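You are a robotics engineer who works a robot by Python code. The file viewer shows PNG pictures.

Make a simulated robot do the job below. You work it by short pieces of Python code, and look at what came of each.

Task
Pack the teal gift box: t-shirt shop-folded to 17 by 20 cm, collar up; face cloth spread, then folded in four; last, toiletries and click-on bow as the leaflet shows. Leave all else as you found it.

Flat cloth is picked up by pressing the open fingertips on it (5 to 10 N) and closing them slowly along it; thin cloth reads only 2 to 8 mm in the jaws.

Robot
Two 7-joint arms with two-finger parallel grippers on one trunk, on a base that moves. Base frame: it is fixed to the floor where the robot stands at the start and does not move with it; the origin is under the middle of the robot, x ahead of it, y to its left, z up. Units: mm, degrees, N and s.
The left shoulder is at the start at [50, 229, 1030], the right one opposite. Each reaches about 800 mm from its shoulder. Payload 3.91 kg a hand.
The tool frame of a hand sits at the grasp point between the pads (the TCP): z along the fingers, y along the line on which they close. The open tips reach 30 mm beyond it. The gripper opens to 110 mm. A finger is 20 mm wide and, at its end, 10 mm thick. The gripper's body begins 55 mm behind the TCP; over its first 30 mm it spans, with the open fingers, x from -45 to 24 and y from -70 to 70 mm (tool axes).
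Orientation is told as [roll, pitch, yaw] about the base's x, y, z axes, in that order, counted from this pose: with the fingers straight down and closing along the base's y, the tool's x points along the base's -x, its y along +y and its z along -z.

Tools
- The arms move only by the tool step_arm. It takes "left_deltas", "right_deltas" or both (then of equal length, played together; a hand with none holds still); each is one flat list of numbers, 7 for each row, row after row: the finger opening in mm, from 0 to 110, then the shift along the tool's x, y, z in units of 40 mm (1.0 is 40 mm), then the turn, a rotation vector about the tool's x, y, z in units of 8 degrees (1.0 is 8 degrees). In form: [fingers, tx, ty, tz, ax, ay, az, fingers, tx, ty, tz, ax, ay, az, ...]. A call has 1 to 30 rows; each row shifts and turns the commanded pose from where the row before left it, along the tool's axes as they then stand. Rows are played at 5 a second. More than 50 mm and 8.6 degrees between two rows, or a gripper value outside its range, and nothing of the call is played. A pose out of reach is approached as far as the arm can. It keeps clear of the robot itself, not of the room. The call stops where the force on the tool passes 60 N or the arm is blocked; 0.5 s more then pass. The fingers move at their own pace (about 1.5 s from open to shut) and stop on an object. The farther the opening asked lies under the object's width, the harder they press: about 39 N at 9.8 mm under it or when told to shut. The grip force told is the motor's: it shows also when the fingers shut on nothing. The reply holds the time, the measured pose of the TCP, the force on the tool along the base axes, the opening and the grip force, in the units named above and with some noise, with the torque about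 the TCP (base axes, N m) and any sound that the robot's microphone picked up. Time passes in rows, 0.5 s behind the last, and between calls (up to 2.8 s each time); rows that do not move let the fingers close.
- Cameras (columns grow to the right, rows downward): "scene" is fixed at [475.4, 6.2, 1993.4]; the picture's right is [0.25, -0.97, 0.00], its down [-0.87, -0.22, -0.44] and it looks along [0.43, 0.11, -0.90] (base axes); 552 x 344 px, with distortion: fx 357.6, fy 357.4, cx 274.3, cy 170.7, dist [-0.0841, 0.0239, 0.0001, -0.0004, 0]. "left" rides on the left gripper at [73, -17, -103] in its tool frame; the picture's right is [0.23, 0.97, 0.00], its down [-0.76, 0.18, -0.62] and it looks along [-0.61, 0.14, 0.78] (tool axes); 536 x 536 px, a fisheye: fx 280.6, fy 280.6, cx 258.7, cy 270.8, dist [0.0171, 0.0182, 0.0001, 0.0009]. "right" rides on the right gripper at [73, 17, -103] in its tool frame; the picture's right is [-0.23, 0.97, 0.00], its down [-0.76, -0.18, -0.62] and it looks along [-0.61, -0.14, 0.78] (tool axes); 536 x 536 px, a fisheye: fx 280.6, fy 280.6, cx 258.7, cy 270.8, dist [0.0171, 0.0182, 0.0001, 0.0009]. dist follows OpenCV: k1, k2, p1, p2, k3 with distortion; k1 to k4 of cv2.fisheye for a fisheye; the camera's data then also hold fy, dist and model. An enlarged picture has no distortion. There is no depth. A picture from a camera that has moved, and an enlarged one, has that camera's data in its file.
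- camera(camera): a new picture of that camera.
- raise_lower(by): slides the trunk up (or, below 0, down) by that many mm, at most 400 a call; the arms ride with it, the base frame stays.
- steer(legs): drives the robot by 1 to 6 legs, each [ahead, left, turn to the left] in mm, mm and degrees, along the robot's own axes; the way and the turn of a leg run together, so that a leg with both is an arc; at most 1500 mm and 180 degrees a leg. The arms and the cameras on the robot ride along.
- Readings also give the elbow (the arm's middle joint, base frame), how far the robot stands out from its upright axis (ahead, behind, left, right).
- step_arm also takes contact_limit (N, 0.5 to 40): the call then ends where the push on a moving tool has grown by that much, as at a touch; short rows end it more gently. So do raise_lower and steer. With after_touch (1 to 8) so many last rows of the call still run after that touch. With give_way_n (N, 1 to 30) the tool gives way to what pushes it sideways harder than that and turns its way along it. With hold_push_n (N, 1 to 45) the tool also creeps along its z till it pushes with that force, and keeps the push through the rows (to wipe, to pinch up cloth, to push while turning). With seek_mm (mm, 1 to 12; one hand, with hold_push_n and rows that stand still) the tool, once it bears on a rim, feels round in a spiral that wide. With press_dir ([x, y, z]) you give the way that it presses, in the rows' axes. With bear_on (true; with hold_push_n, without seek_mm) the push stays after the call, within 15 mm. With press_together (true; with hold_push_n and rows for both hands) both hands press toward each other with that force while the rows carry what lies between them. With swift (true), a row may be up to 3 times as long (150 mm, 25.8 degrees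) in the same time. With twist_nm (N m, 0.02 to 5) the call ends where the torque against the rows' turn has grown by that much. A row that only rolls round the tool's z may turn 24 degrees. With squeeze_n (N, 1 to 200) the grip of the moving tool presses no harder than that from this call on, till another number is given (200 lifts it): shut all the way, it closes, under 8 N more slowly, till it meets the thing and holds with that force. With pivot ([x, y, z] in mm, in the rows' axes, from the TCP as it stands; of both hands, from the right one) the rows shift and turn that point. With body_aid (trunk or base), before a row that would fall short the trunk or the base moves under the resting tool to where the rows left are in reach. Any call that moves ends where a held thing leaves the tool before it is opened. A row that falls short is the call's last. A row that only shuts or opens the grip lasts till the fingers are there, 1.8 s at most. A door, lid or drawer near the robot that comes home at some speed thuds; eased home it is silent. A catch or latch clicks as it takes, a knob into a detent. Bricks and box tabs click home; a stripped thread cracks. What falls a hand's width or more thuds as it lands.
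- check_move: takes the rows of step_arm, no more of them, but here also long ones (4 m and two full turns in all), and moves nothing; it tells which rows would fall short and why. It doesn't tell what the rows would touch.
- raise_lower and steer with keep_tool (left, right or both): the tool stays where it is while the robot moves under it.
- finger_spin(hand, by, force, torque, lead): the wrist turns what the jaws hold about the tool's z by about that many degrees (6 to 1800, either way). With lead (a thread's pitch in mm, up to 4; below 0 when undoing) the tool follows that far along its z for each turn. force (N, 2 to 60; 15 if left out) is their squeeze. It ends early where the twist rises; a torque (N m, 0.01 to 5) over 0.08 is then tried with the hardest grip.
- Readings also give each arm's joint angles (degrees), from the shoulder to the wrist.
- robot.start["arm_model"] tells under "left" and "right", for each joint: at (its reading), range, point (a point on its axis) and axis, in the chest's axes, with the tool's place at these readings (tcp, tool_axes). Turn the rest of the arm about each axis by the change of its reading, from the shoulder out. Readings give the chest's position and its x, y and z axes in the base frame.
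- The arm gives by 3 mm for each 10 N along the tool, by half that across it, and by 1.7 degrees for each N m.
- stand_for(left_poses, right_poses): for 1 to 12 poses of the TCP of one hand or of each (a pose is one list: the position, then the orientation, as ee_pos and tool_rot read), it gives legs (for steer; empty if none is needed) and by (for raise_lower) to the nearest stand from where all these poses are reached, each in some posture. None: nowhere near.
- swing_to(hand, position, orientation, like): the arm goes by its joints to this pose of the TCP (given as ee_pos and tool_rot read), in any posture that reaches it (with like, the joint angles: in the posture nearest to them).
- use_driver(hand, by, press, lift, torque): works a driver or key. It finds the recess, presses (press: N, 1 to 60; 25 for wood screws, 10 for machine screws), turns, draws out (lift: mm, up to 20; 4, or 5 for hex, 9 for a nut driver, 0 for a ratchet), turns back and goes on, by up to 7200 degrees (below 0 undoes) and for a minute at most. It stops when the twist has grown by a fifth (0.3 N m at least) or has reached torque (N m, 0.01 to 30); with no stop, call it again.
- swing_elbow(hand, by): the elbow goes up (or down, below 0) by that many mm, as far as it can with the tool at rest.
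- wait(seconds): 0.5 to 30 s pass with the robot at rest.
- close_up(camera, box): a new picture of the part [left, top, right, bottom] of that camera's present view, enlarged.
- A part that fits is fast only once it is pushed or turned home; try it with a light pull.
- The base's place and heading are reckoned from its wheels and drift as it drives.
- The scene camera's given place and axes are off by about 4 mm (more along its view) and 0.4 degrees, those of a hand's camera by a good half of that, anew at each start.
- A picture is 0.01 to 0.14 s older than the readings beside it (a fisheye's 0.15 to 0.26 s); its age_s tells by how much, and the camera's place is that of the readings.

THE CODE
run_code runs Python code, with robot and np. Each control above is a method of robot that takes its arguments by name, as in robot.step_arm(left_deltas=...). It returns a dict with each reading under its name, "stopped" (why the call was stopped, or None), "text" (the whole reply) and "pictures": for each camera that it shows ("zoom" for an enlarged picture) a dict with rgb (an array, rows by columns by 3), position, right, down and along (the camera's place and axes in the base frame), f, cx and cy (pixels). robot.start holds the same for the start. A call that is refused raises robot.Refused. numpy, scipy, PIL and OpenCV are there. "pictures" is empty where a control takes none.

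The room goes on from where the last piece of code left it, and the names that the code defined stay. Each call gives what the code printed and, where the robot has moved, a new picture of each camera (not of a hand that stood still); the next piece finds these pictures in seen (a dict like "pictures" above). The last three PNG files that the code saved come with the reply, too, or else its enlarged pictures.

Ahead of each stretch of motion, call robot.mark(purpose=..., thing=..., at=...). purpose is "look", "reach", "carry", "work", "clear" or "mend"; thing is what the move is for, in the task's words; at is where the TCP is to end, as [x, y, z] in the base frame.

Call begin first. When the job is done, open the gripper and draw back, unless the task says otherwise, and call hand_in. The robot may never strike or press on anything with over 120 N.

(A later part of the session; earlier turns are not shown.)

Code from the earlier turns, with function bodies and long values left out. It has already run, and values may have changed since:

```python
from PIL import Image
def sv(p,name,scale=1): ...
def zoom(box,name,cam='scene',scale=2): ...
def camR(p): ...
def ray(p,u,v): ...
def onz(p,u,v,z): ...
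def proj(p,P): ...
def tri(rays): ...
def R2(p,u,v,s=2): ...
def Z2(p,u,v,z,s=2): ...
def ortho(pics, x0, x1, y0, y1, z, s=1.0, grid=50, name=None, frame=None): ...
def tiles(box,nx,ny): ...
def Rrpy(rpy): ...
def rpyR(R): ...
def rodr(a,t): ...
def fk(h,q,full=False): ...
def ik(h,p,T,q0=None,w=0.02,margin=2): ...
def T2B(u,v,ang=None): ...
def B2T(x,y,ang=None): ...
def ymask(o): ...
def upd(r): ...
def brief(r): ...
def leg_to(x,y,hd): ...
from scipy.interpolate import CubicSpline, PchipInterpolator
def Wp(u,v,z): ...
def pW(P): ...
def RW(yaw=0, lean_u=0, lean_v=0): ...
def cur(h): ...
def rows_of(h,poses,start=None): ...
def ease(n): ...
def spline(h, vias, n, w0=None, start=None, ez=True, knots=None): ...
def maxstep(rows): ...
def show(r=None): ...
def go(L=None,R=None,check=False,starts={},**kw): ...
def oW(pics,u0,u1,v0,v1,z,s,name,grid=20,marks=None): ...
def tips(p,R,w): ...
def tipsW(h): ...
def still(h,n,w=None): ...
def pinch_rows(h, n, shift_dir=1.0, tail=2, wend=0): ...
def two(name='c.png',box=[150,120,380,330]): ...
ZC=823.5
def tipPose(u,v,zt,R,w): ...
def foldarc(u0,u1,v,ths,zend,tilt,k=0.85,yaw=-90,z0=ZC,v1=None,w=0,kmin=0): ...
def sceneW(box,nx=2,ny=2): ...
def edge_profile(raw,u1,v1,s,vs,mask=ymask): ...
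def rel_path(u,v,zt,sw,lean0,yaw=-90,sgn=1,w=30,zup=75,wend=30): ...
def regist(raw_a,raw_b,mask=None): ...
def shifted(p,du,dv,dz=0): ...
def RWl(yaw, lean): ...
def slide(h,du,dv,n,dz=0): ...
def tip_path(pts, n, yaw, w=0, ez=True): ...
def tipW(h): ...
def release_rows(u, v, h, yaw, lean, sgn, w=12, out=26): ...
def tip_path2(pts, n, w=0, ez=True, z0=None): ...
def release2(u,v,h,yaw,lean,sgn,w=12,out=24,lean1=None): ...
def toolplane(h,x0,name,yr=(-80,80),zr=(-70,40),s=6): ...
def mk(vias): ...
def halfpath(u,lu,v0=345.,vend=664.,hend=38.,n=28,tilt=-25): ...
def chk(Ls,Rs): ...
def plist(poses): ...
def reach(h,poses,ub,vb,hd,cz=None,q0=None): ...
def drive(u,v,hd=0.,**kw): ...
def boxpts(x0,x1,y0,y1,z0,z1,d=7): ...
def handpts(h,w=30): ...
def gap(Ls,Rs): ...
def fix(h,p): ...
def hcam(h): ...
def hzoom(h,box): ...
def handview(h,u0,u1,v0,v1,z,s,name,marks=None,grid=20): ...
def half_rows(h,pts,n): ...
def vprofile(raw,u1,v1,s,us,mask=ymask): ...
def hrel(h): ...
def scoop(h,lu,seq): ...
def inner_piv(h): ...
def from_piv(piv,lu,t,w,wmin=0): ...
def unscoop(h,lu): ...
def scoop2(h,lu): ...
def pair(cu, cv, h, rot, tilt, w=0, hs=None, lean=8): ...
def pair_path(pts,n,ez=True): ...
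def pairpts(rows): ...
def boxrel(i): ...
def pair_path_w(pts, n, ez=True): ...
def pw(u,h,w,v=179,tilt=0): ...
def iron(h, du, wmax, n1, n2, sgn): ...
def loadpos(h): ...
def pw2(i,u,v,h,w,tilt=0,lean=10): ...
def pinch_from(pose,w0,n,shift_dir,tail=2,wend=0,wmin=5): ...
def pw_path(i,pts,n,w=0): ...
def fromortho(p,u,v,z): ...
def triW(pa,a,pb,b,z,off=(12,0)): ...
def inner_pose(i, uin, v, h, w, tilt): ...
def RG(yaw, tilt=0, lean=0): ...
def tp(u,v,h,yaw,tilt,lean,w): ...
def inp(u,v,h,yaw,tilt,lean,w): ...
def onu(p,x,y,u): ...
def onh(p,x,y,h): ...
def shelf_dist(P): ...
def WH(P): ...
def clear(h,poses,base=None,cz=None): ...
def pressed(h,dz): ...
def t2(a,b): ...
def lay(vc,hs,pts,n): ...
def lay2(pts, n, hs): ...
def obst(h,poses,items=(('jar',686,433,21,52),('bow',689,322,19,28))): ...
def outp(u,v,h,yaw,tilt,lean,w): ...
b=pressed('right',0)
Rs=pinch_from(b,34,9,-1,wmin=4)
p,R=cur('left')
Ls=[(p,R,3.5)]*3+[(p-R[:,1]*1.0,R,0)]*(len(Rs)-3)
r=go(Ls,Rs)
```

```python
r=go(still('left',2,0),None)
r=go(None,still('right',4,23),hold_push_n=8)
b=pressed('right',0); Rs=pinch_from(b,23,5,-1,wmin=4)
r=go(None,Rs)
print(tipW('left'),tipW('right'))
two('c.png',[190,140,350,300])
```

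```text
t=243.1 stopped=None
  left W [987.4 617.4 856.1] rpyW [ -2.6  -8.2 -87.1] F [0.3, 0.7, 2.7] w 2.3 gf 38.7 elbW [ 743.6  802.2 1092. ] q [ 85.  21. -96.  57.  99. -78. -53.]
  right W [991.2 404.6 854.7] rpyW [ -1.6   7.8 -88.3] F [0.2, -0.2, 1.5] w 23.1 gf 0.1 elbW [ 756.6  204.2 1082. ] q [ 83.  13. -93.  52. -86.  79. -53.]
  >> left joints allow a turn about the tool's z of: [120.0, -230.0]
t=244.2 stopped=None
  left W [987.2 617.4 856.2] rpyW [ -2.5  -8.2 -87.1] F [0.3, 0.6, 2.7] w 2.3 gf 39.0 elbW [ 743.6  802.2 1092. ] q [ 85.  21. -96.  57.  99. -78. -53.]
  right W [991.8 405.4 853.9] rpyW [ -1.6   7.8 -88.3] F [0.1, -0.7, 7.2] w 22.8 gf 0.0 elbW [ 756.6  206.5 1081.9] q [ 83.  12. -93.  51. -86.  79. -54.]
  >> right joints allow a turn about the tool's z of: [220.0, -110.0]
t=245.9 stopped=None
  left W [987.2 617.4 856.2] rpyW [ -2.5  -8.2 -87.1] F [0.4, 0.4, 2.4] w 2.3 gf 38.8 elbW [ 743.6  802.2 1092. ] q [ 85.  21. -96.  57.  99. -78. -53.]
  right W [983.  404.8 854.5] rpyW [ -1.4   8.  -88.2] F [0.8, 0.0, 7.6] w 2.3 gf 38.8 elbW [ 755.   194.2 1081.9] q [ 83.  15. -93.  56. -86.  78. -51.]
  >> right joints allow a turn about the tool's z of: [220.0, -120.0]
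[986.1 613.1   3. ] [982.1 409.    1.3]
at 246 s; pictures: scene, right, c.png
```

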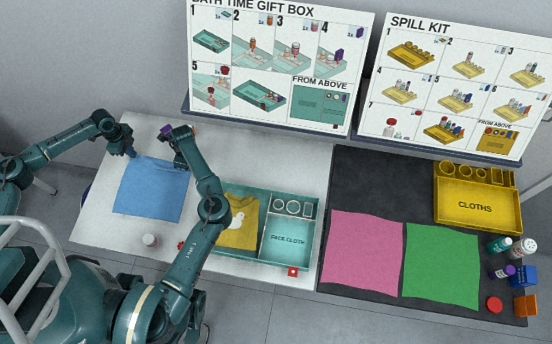

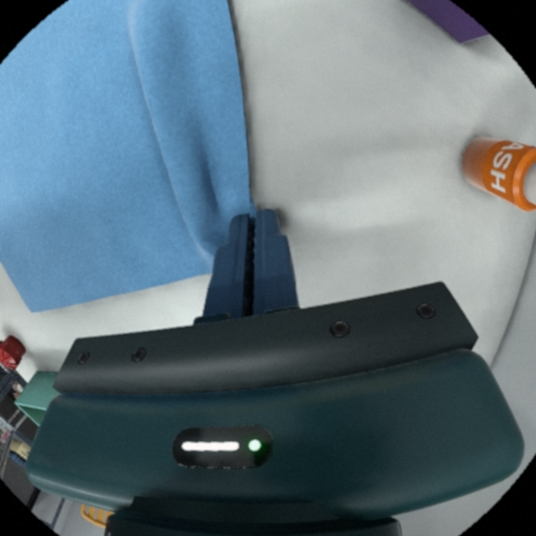

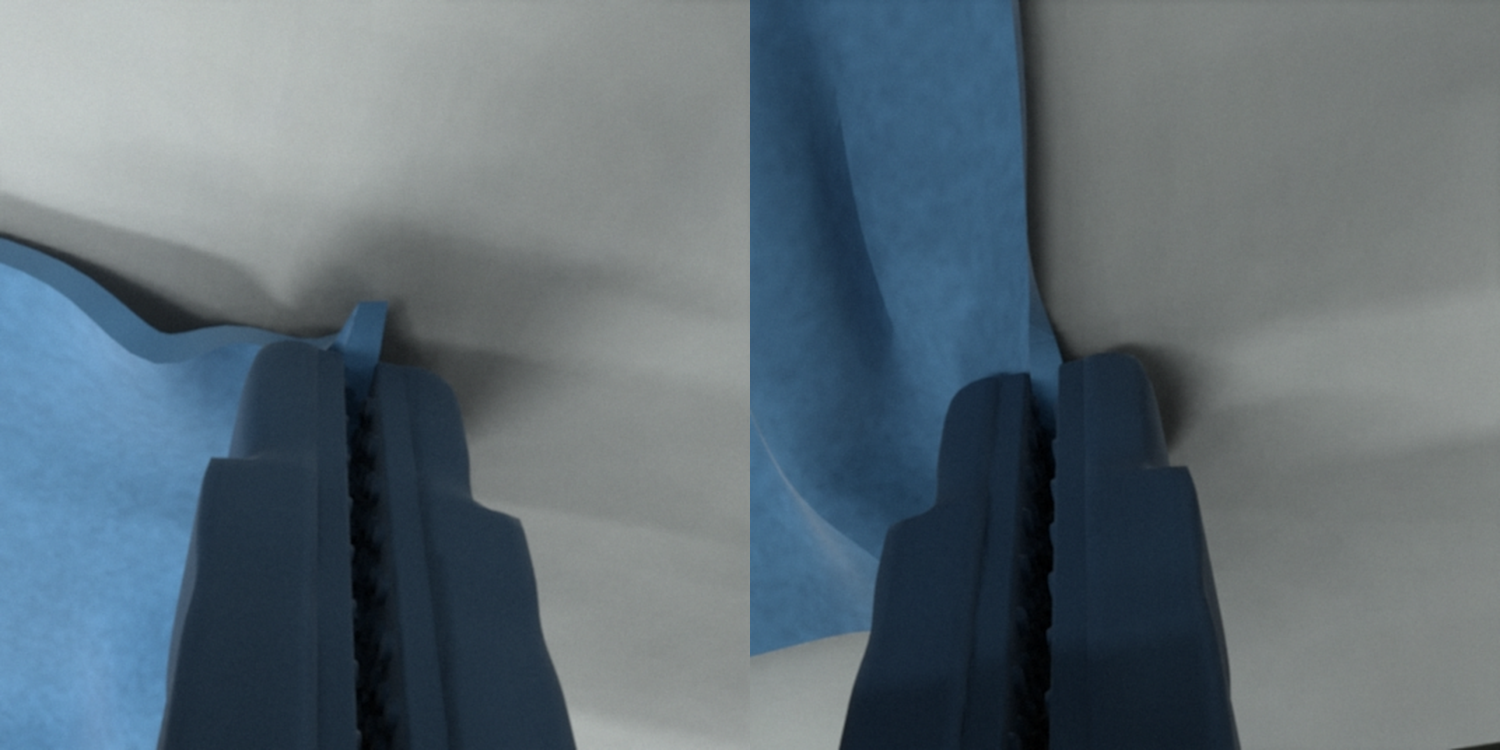

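```python
robot.mark(purpose='work',thing='face cloth, first fold',at=[float(x) for x in Wp(765,491,ZC+45)])
def foldpath(pts,n):
    # rows: u,v,h,yaw,tilt,lean
    pts=np.array(pts,float); k=np.r_[0,np.cumsum(np.linalg.norm(np.diff(pts[:,:3],axis=0),axis=1))]; k/=k[-1]
    q=CubicSpline(k,pts,bc_type='natural')(np.clip(ease(n),0,1))
    return [tp(*a,0) for a in q]
prof=[(0,3,-2),(9,24,-2),(40,60,0),(80,93,6),(112,104,13),(145,90,22),(178,58,29),(197,34,32)]
Ls=foldpath([[986-d,613.1-19.5*d/224,h,-87,t,-8-2*d/200] for d,h,t in prof],20)
Rs=foldpath([[982.1-d*0.935,409-20*d/224,h-(1.7 if d==0 else 0),-88+d/200,t,8+5*d/200] for d,h,t in prof],20)
print(clear('right',Rs),obst('right',Rs)); c=go(Ls,Rs,check=True)
if 'every row' in c['text']:
    r=go(Ls,Rs); print(tipW('left'),tipW('right'))
    a,pl=handview('left',730,930,540,660,ZC+1.5,5,'l.png',grid=10)
    b,pr=handview('right',730,930,340,460,ZC+1.5,5,'r.png',grid=10)
    sv(np.hstack([np.array(Image.open('l.png').convert('RGB')),np.array(Image.open('r.png').convert('RGB'))]),'near.png')
    two('c.png',[150,70,450,370])
    T=tiles([85,135,205,245],2,2); oW(T,700,1000,320,680,ZC,3,'s.png');
```

```text
(np.float64(0.0), [80, 74, 66, 59, 51, 45, 41, 43, 52, 71, 98, 131, 156, 179, 198, 215, 229, 241, 250, 257]) {'jar': np.float64(24.2), 'bow': np.float64(37.6)}
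{'left_deltas': array([19.7,  4.4]), 'right_deltas': array([19.3,  4.5])}
every row is in reach
t=250.3 stopped=None
  left W [773.6 599.  882.4] rpyW [ 31.9  -9.8 -86.8] F [-0.2, -0.2, 0.0] w 2.3 gf 39.0 elbW [ 679.8  915.6 1101.9] q [  87.   45. -107.  139.   40.  -77.   18.]
  right W [781.6 384.8 878.3] rpyW [ 31.5  12.8 -87.2] F [0.1, -0.8, -0.1] w 2.3 gf 39.0 elbW [ 682.3   46.6 1082. ] q [  82.   45. -102.  136. -140.   73.   12.]
  >> left joints allow a turn about the tool's z of: [220.0, -230.0] | right joints allow a turn about the tool's z of: [210.0, -220.0]
[789.7 595.5  33.8] [797.  391.3  29.9]
at 250 s; pictures: scene, right, left, near.png, c.png, s.png
```

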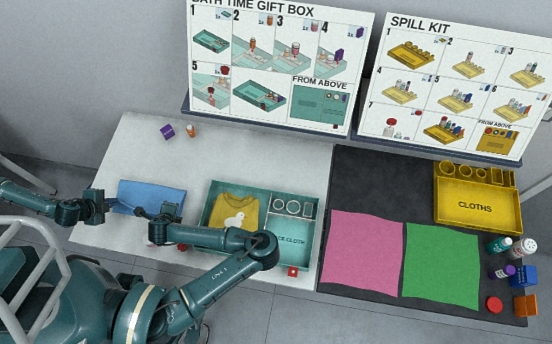

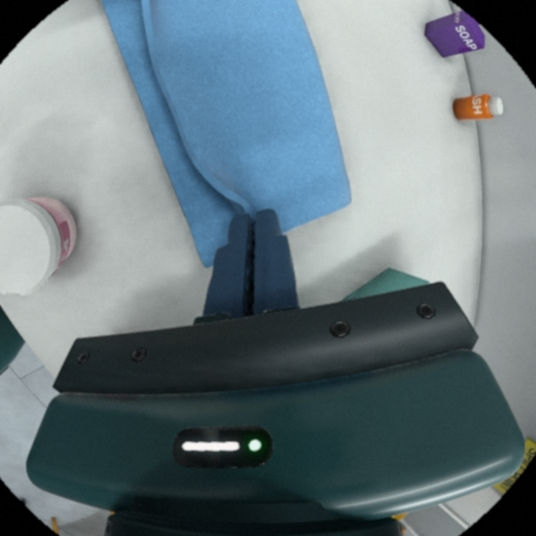

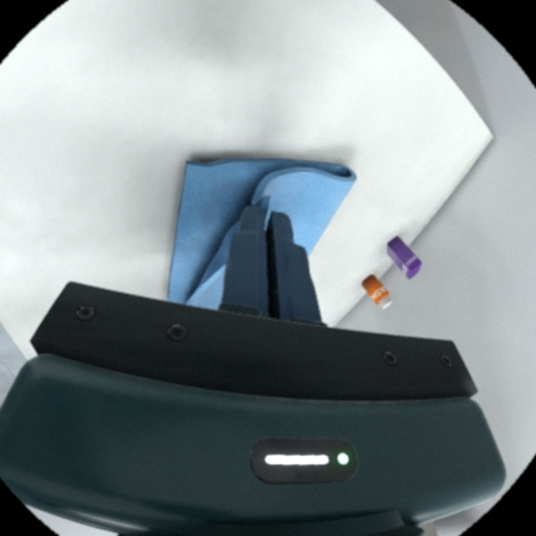

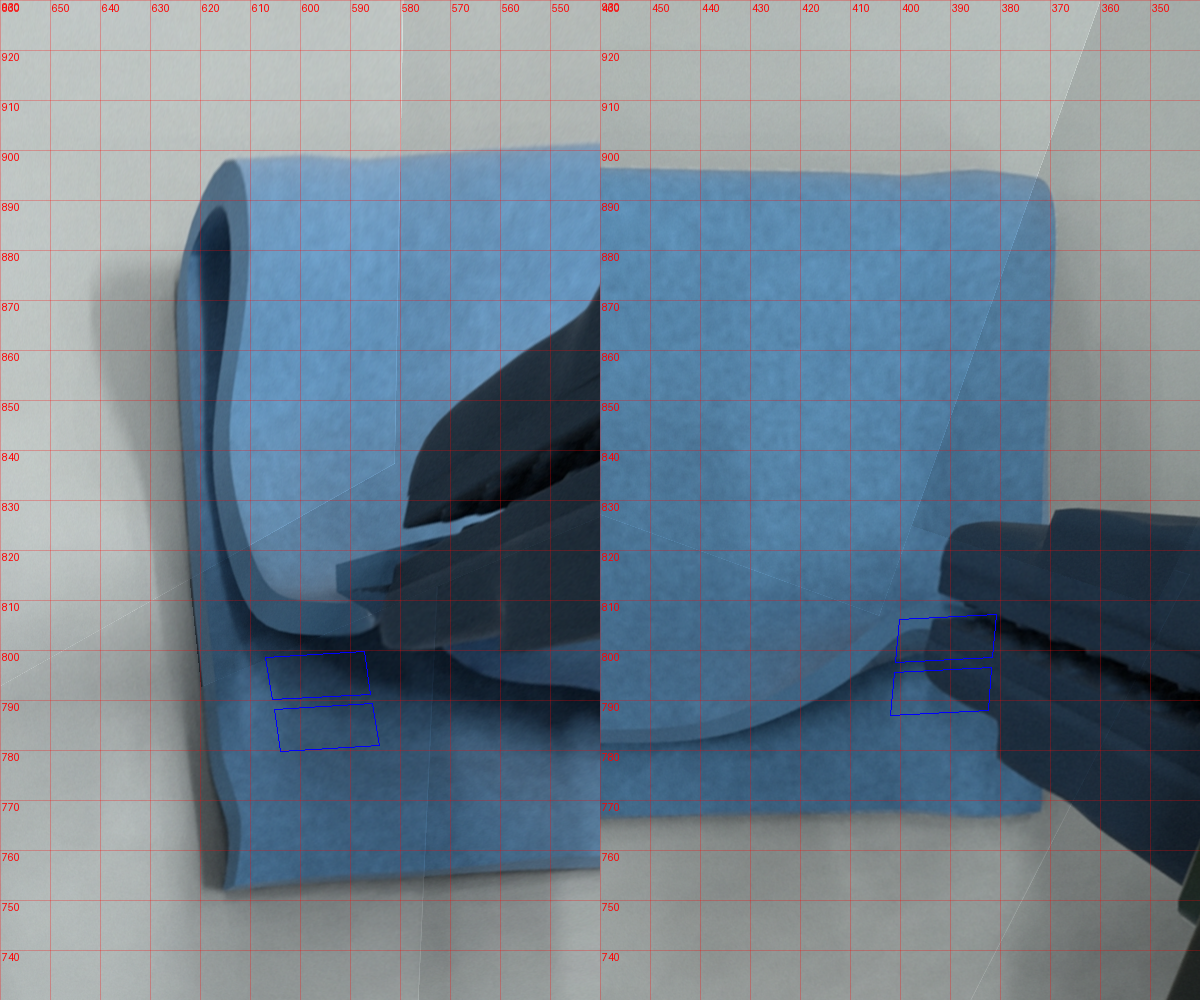

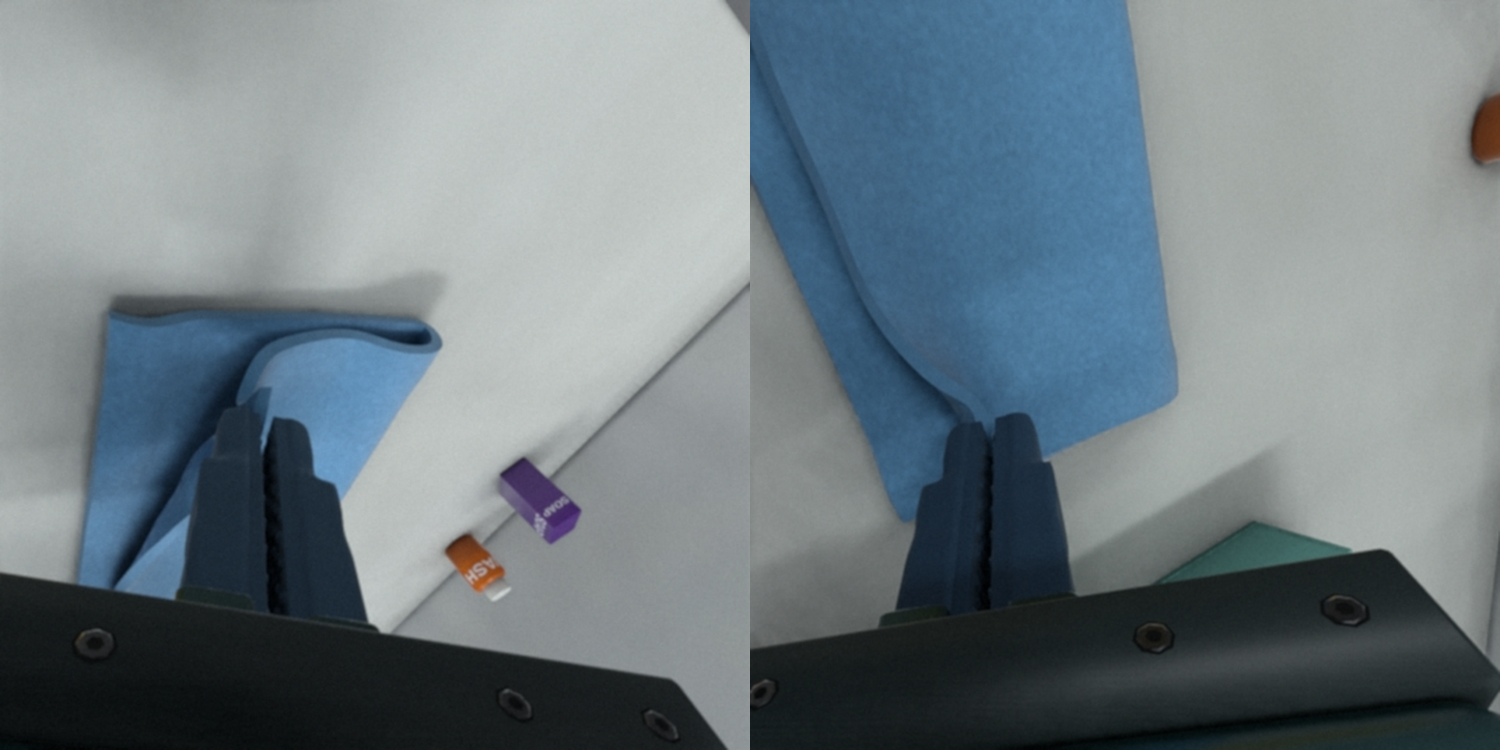

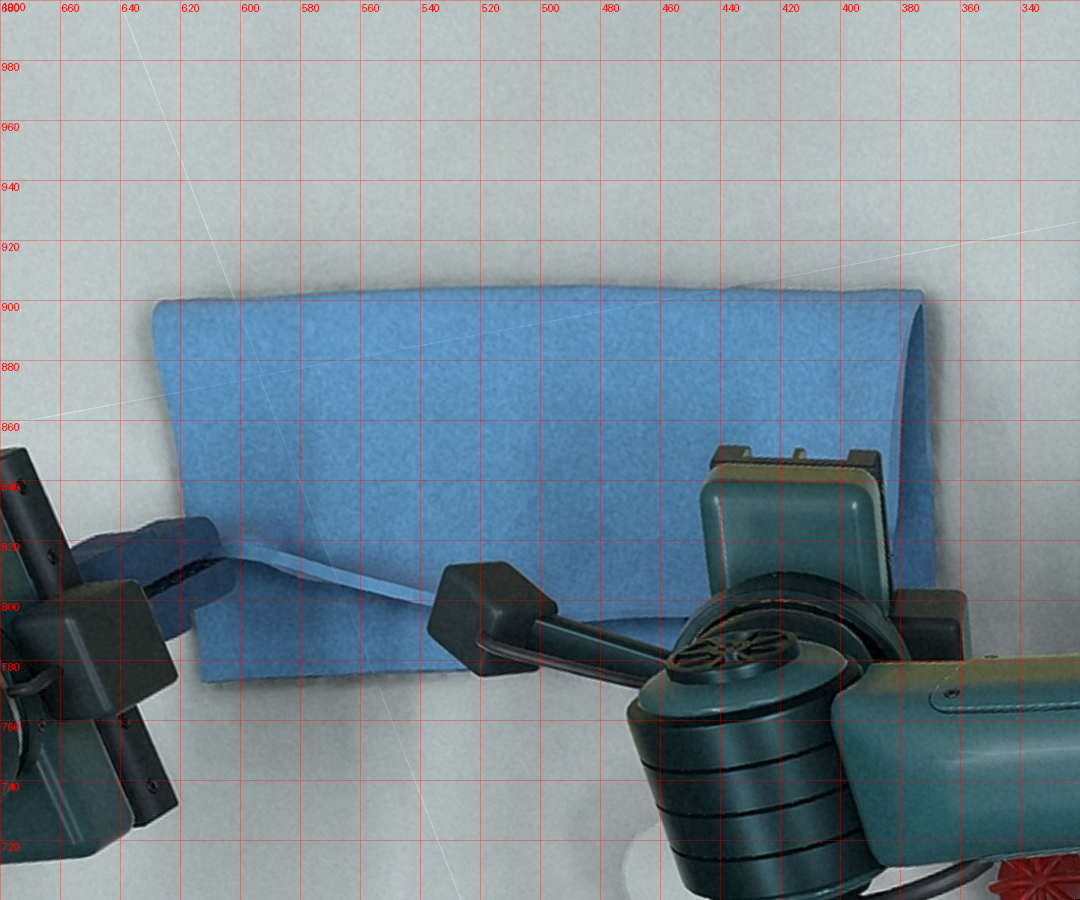

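```python
Ls=spline('left',[tp(775,595.5,28,-87,33,-10,0),tp(764.5,595.3,16.5,-87,33,-10,0)],6)
Rs=spline('right',[tp(783,391,26,-87,33,13,0),tp(773.5,390.8,15.5,-87,33,13,0)],6)
print(obst('right',Rs)); c=go(Ls,Rs,check=True)
if 'every row' in c['text'] and obst('right',Rs)['jar']>6:
    r=go(Ls,Rs); print(tipW('left'),tipW('right'))
    a,pl=handview('left',730,930,540,660,ZC+3,5,'l.png',grid=10)
    b,pr=handview('right',730,930,340,520,ZC+3,5,'r.png',grid=10)
    sv(np.hstack([np.array(Image.open('l.png').convert('RGB')),np.array(Image.open('r.png').convert('RGB'))]),'near.png')
    two('c.png',[150,70,450,370])
    T=tiles([85,135,205,245],2,2); oW(T,700,1000,320,680,ZC+3,3,'s.png');
```

```text
{'jar': np.float64(14.5), 'bow': np.float64(23.5)}
{'left_deltas': array([6.6, 0.5]), 'right_deltas': array([6. , 0.6])}
every row is in reach
t=251.9 stopped=None
  left W [747.6 599.  863.8] rpyW [ 32.8 -10.2 -87.1] F [0.1, 0.3, 0.1] w 2.3 gf 39.1 elbW [ 679.6  913.6 1086.8] q [  84.   44. -110.  142.   33.  -80.   23.]
  right W [758.2 384.4 863.9] rpyW [ 33.   13.1 -87.1] F [0.0, -0.3, -0.1] w 2.3 gf 38.6 elbW [ 679.4   46.8 1066.1] q [  78.   45. -104.  140. -148.   76.   16.]
  >> left joints allow a turn about the tool's z of: [230.0, -230.0] | right joints allow a turn about the tool's z of: [200.0, -230.0]
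[764.  595.4  15.5] [774.2 390.9  15.9]
at 252 s; pictures: scene, right, left, near.png, c.png, s.png
```

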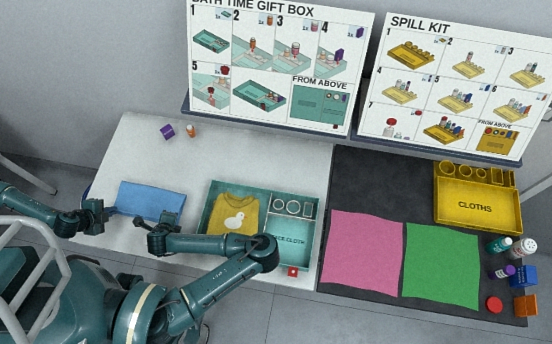

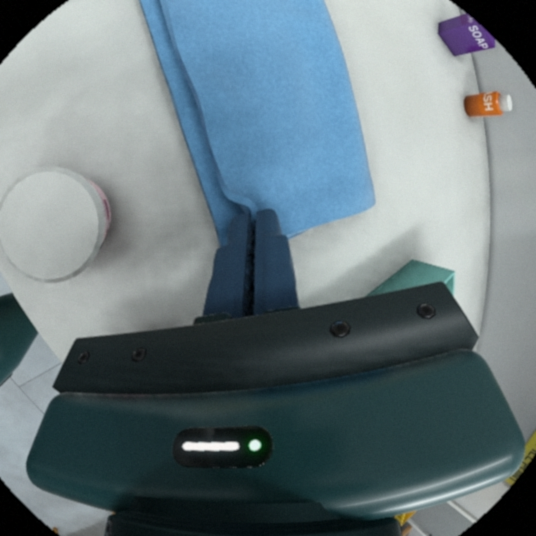

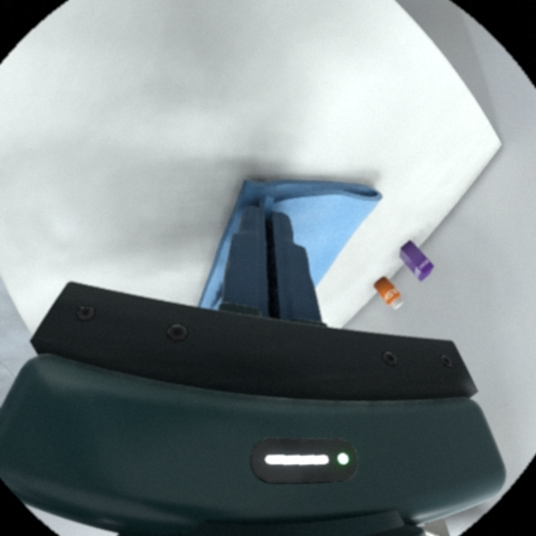

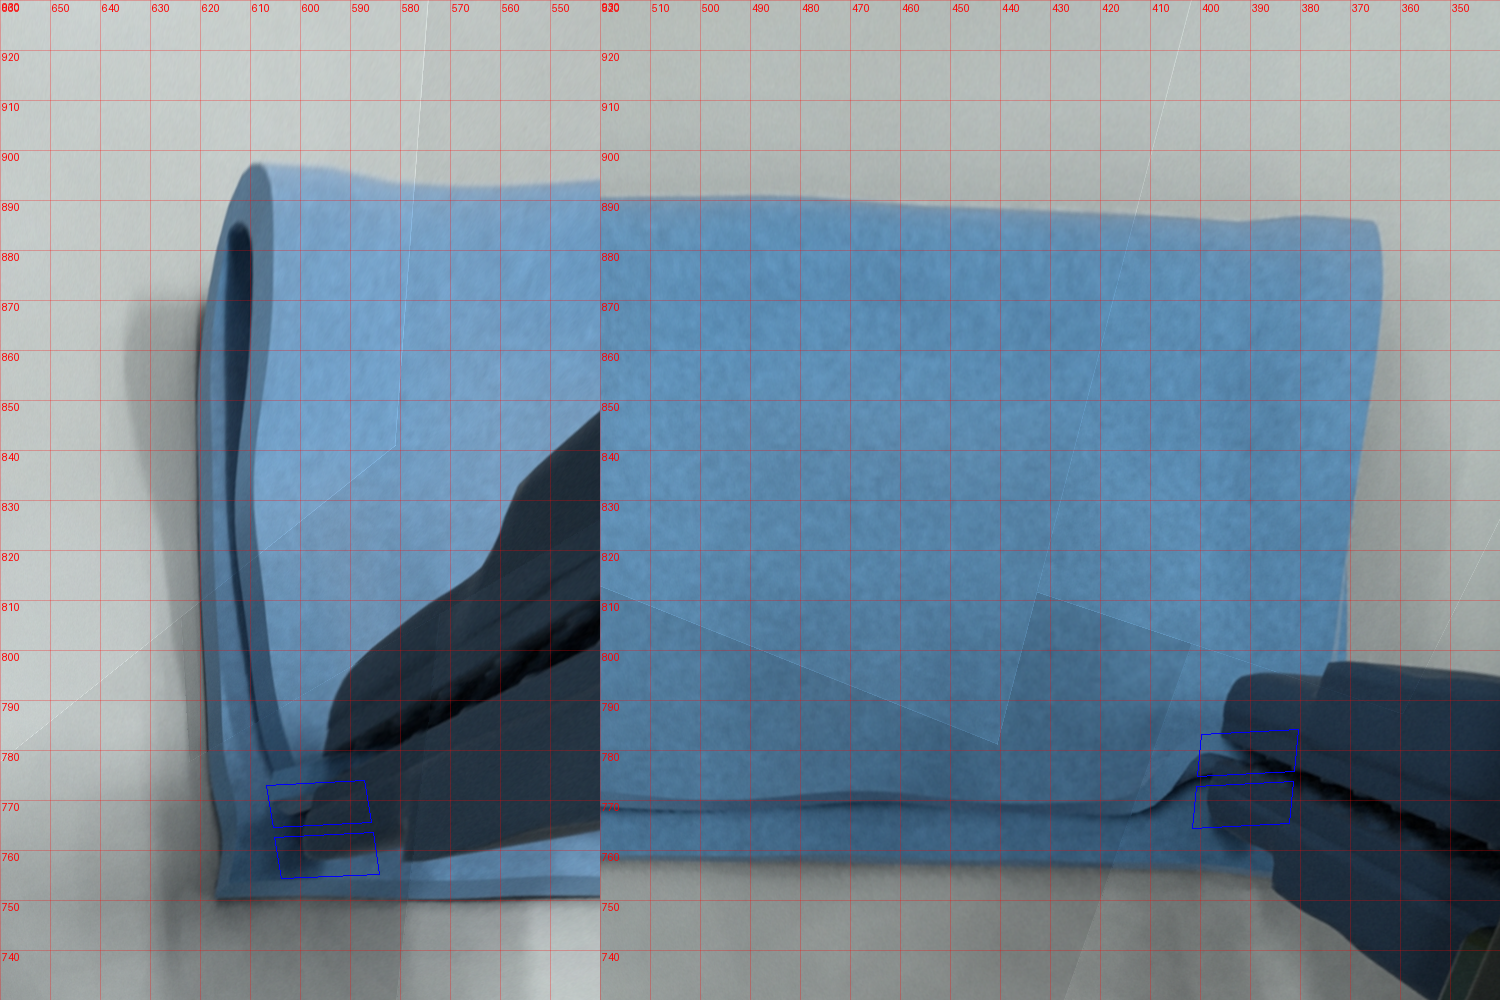

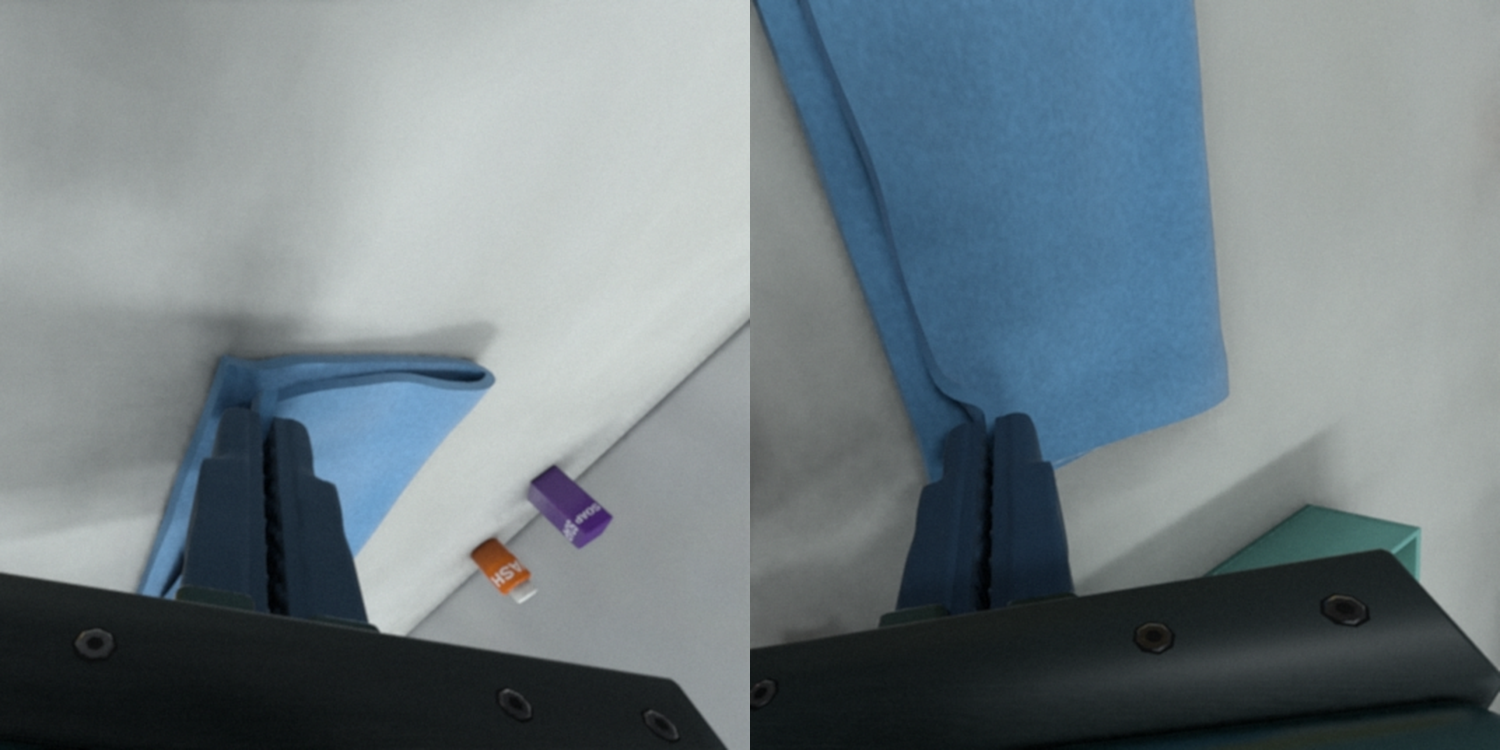

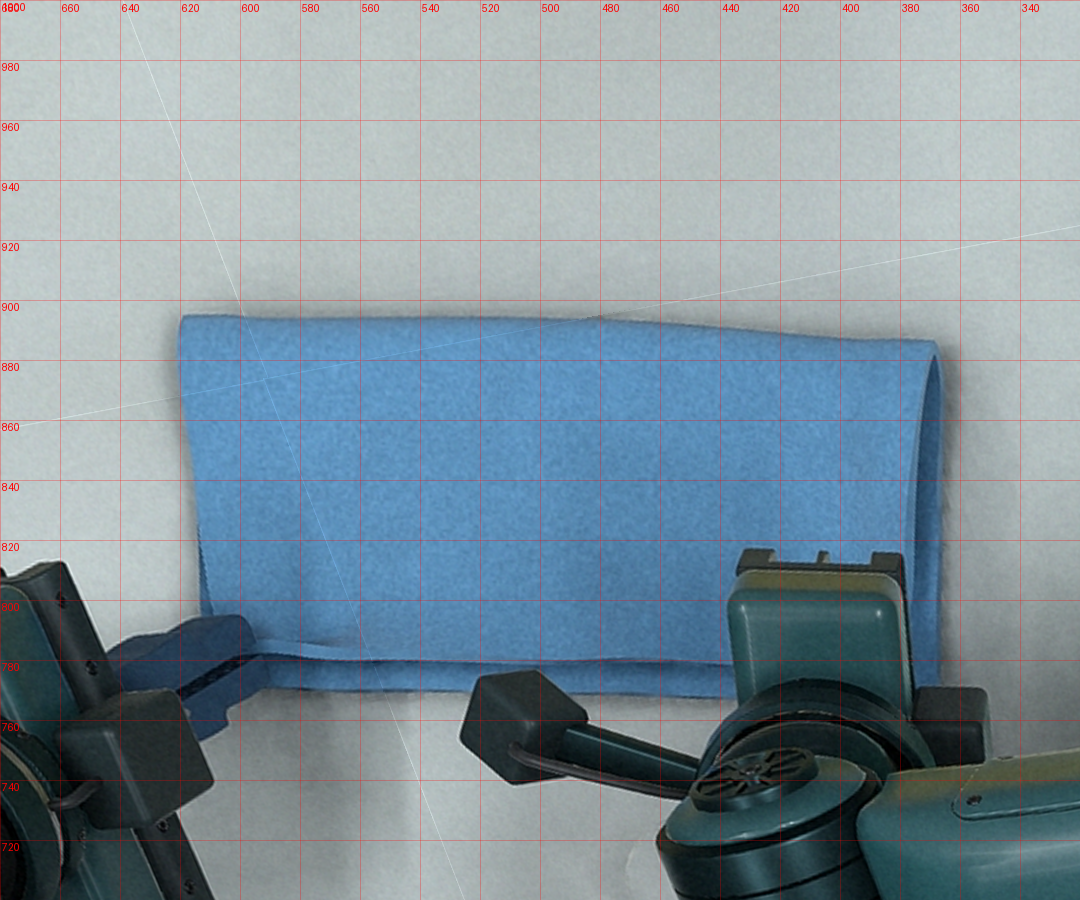

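```python
robot.mark(purpose='clear',thing='face cloth, folded once',at=[float(x) for x in Wp(750,493,ZC+68)])
rows=[(0.5,15,31,0),(0,15.5,27,8),(-2,16,21,15),(-5,17.5,16,21),(-6,22,11,24),(-4,32,7,25),(0,42,4,25)]
Ls=[outp(764.5+a[0],595.4,a[1],-87,a[2],-10,a[3]) for a in rows]; Rs=[outp(774.5+a[0],390.9,a[1],-87,a[2],13,a[3]) for a in rows]
print(obst('right',Rs),[round(WH(p+handpts('left',w)@R.T)[:,2].min(),1) for p,R,w in Ls]); c=go(Ls,Rs,check=True)
if 'every row' in c['text']:
    r=go(Ls,Rs)
    two('c.png',[110,40,460,390])
    T=tiles([60,135,205,255],2,2); oW(T,680,1000,320,780,ZC+3,2.6,'s.png')
    ps=robot.camera(camera='scene')['pictures']['scene']
    for x,y in((53,193),(17,274),(0,152)): print(pW(onz(ps,x,y,0)),pW(onz(ps,x,y,800)))
    p0=robot.start['pictures']['left']
    for x,y in((487,322),(535,275),(525,397),(447,266),(489,189)): print('start',pW(onz(p0,x,y,0)),pW(onz(p0,x,y,800)))
```

```text
{'jar': np.float64(15.4), 'bow': np.float64(24.1)} [np.float64(6.2), np.float64(3.9), np.float64(4.0), np.float64(6.3), np.float64(13.1), np.float64(25.6), np.float64(37.6)]
{'left_deltas': array([12.1,  6. ]), 'right_deltas': array([12.1,  6. ])}
every row is in reach
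t=254.0 stopped=None
  left W [749.6 599.8 894.7] rpyW [  4.3 -10.  -86.8] F [-0.1, 0.2, -0.5] w 24.4 gf 0.0 elbW [ 672.8  922.9 1128.1] q [  94.   47. -102.  129.   82.  -71.   -3.]
  right W [760.  383.5 893.8] rpyW [  4.3  12.8 -86.7] F [-0.1, -0.6, 0.0] w 25.1 gf 0.1 elbW [ 686.5   48.3 1112. ] q [ 89.  45. -97. 126. -97.  70. -10.]
  >> left joints allow a turn about the tool's z of: [170.0, -180.0] | right joints allow a turn about the tool's z of: [180.0, -160.0]
[1028.1 1476.2    0. ] [806.1 874.1 800. ]
[ 524.6 1465.6    0. ] [504.7 867.8 800. ]
[1231.8 1978.6    0. ] [ 928.  1174.9  800. ]
start [1466.8 2320.8    0. ] [680.4 863.5 800. ]
start [ 943.4 2466.1    0. ] [525.9 906.5 800. ]
start [3256.5 5427.5    0. ] [1208.9 1780.9  800. ]
start [1026.1 1498.1    0. ] [550.3 620.6 800. ]
start [ 511.7 1493.9    0. ] [398.4 619.4 800. ]
at 254 s; pictures: scene, right, left, c.png, s.png
```

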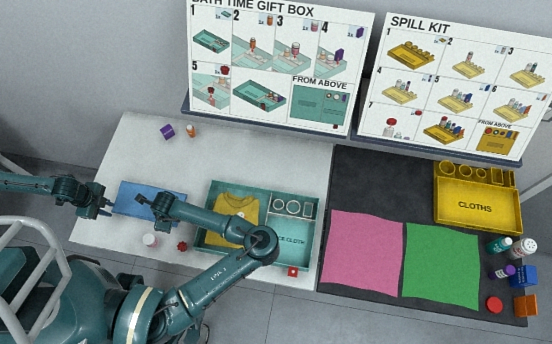

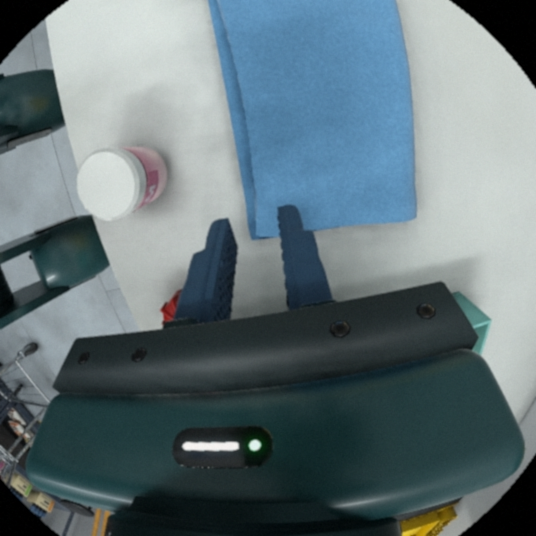

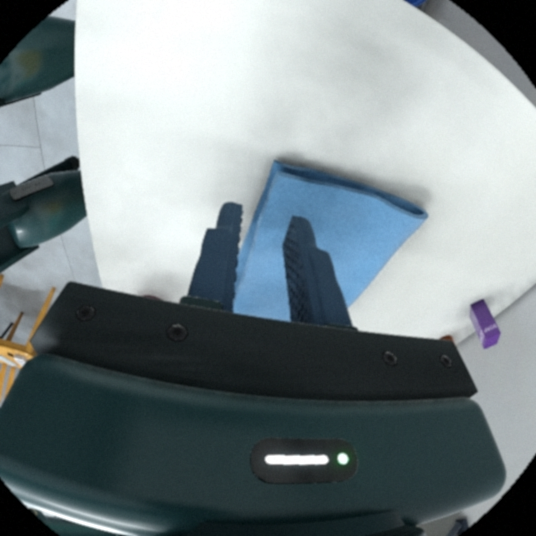

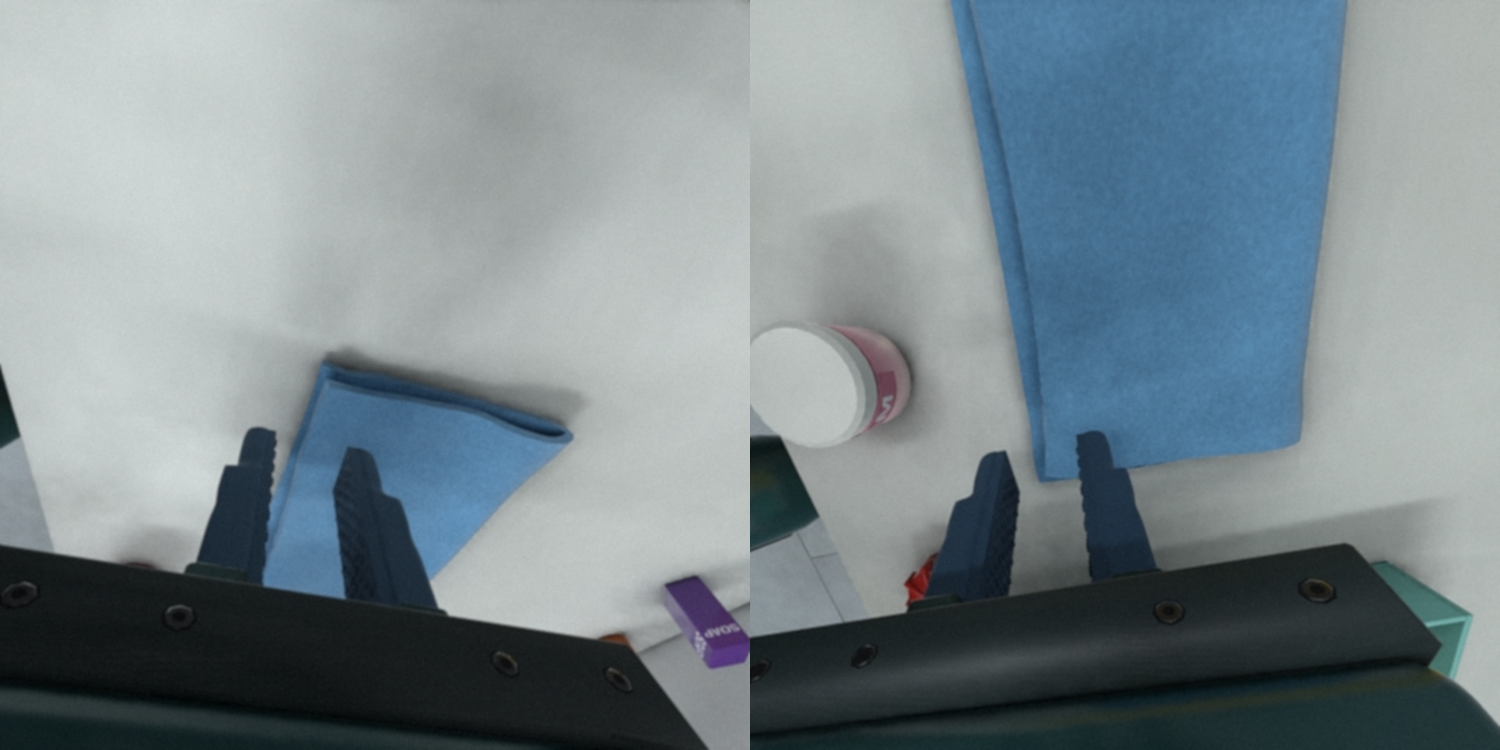

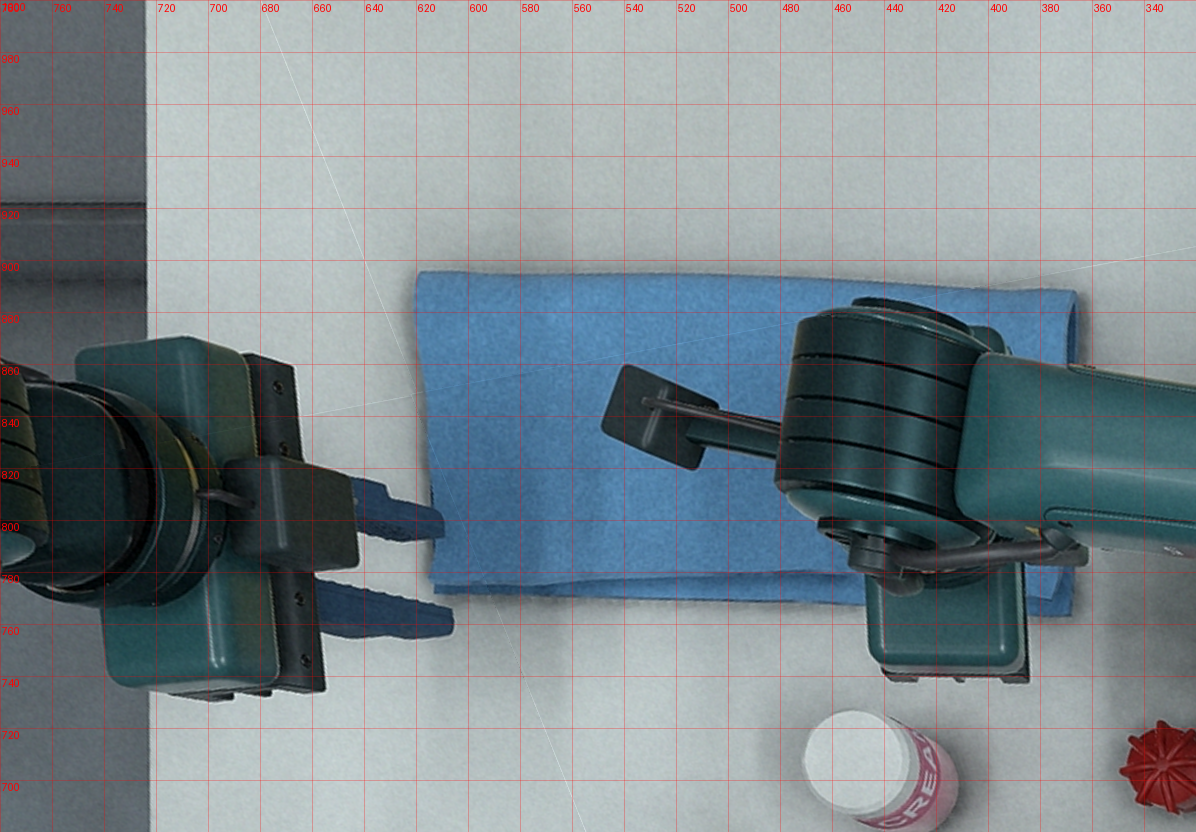

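```python
def side(yaw,u,v,h,t,w,lean=0):
    # t>0: fingers point toward -v
    return tp(u,v,h,yaw,t if yaw<-90 else -t,lean,w)
for yaw in(-180,0):
  for ln in (0,):
    K=[side(yaw,790,700,90,20,40),side(yaw,812,790,25,55,50),side(yaw,812,742,-2,68,50),side(yaw,812,720,50,45,0),side(yaw,812,640,105,5,0),side(yaw,812,570,65,-30,0),side(yaw,812,540,22,-48,0),side(yaw,812,500,50,-40,20)]
    K2=spline('left',[K[0]],6)
    for a,b in zip(K[:-1],K[1:]): K2+=spline('left',[b],4,start=a[:2],w0=a[2],ez=False)
    e,Q=reach('left',K2,397.7,476.1,0.6); print(yaw,round(e,1)); print(np.round(Q[5::4]))
    K3=K2[1::2][:30]
    print(robot.check_move(left_deltas=rows_of('left',K3))['text'])
Rk=spline('right',[tp(812,440,30,-90,0,8,50),tp(812,440,6,-90,0,8,50),tp(812,590,6,-90,0,8,50)],14)
print(robot.check_move(right_deltas=rows_of('right',Rk))['text'])
```

```text
-180 18.3
[[  95.   68.  -95.  117.  105.  -74. -134.]
 [  17.   36.   12.   86.   91. -112. -169.]
 [  14.   25.   16.   85.   91. -112. -169.]
 [  20.   32.    6.  102.   83. -112. -154.]
 [  64.   39.  -51.  113.   80. -112. -116.]
 [  91.   12.  -98.   95.   86. -112.  -98.]
 [  92.   -9. -117.   75.   92. -112.  -99.]
 [  95.  -10. -110.   74.   95. -111.  -99.]]
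left hand would fall short: row 7, 14, 15, 16, 17 (row 7: joint 6, 7 at its end (1 is at the shoulder); short by 15.0 mm and 4.0 degrees; the last pose is in reach with the trunk moved by -100.0 mm; with body_aid the robot looks for a place from which the rows are in reach)
0 0.0
[[  97.   68.  -98.  117.  106.  -73.   46.]
 [  75.   75.  -97.   86.  147.  -69.  -13.]
 [  63.   69.  -94.   82.  161.  -67.  -25.]
 [  82.   74.  -96.  102.  130.  -60.   11.]
 [ 104.   47. -101.  113.  101.  -81.   64.]
 [ 103.    9. -111.   95.   97. -100.   81.]
 [  94.  -10. -120.   75.   96. -109.   81.]
 [  97.  -11. -114.   74.   98. -108.   80.]]
left hand would fall short: row 14, 15, 16, 17 (row 14: the arm would meet the other arm; short by 22.0 mm and 6.0 degrees; the last pose is in reach with the trunk moved by -100.0 mm; with body_aid the robot looks for a place from which the rows are in reach)
every row is in reach
at 254 s; pictures: scene
```

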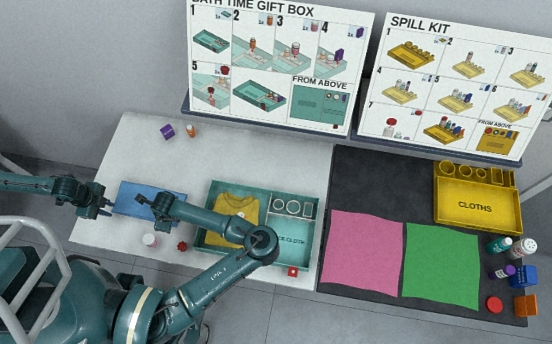

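```python
robot.mark(purpose='reach',thing='face cloth, to slide its end over the table edge',at=[float(x) for x in Wp(808,438,ZC+38)])
Ls=spline('left',[tp(775,670,75,-55,0,-12,32),side(-15,800,770,62,38,44),side(0,812,800,16,62,48)],14)
Rs=spline('right',[tp(795,425,44,-89,1,7,46),tp(808,440,22,-90,0,4,50),tp(808,440,9,-90,0,3,50)],14)
print(gap(Ls,Rs),[round(WH(p+handpts('left',w)@R.T)[(WH(p+handpts('left',w)@R.T)[:,1]<740),2].min(initial=999),1) for p,R,w in Ls]); c=go(Ls,Rs,check=True)
if 'every row' in c['text']:
    r=go(Ls,Rs)
    two('c.png',[110,40,460,390])
    pl=hcam('left'); a,pl=handview('left',700,960,560,800,ZC-2.5,3.5,'l.png',grid=20)
```

```text
[121. 128. 135. 144. 159. 170. 185. 204. 223. 234. 242. 252. 261. 267.] [np.float64(44.3), np.float64(53.3), np.float64(63.2), np.float64(71.0), np.float64(71.2), np.float64(66.0), np.float64(65.2), np.float64(76.5), np.float64(77.3), np.float64(999.0), np.float64(999.0), np.float64(999.0), np.float64(999.0), np.float64(999.0)]
{'left_deltas': array([25.5, 10.6]), 'right_deltas': array([9.6, 1.2])}
every row is in reach
Traceback (most recent call last):
  File "code129", line 6, in <module>
    r=go(Ls,Rs)
  File "code14", line 48, in go
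    r=upd(robot.step_arm(**a,**kw))
          ~~~~~~~~~~~~~~^^^^^^^^^^
Refused: row 4 steps farther than a row can; nothing moved
at 254 s; pictures: scene
```

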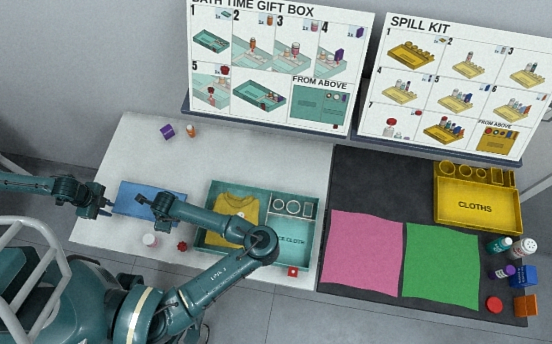

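```python
Ls=spline('left',[tp(775,670,75,-55,0,-12,32),side(-15,800,770,62,38,44),side(0,812,800,16,62,48)],18)
Rs=spline('right',[tp(795,425,44,-89,1,7,46),tp(808,440,22,-90,0,4,50),tp(808,440,9,-90,0,3,50)],18)
c=go(Ls,Rs,check=True)
if 'every row' in c['text']:
    r=go(Ls,Rs)
    two('c.png',[110,40,460,390])
    a,pl=handview('left',700,960,560,800,ZC-2.5,3.5,'l.png',grid=20)
```

```text
{'left_deltas': array([19.8,  8.3]), 'right_deltas': array([7.7, 0.9])}
every row is in reach
t=258.0 stopped=None
  left W [812.5 826.8 853.9] rpyW [-61.9   0.2  -0.1] F [0.2, 0.2, 0.5] w 47.2 gf 0.1 elbW [ 546.6 1001.1 1083.1] q [ 71.  73. -99.  79. 156. -73. -22.]
  right W [807.5 438.6 862.5] rpyW [  0.1   3.  -90. ] F [0.0, -0.3, 0.3] w 49.5 gf 0.0 elbW [ 741.4  140.  1105.1] q [  88.   25. -100.  105.  -95.   77.   -9.]
  >> left joints allow a turn about the tool's z of: [150.0, -200.0] | right joints allow a turn about the tool's z of: [180.0, -160.0]
at 258 s; pictures: scene, right, left, c.png, l.png
```

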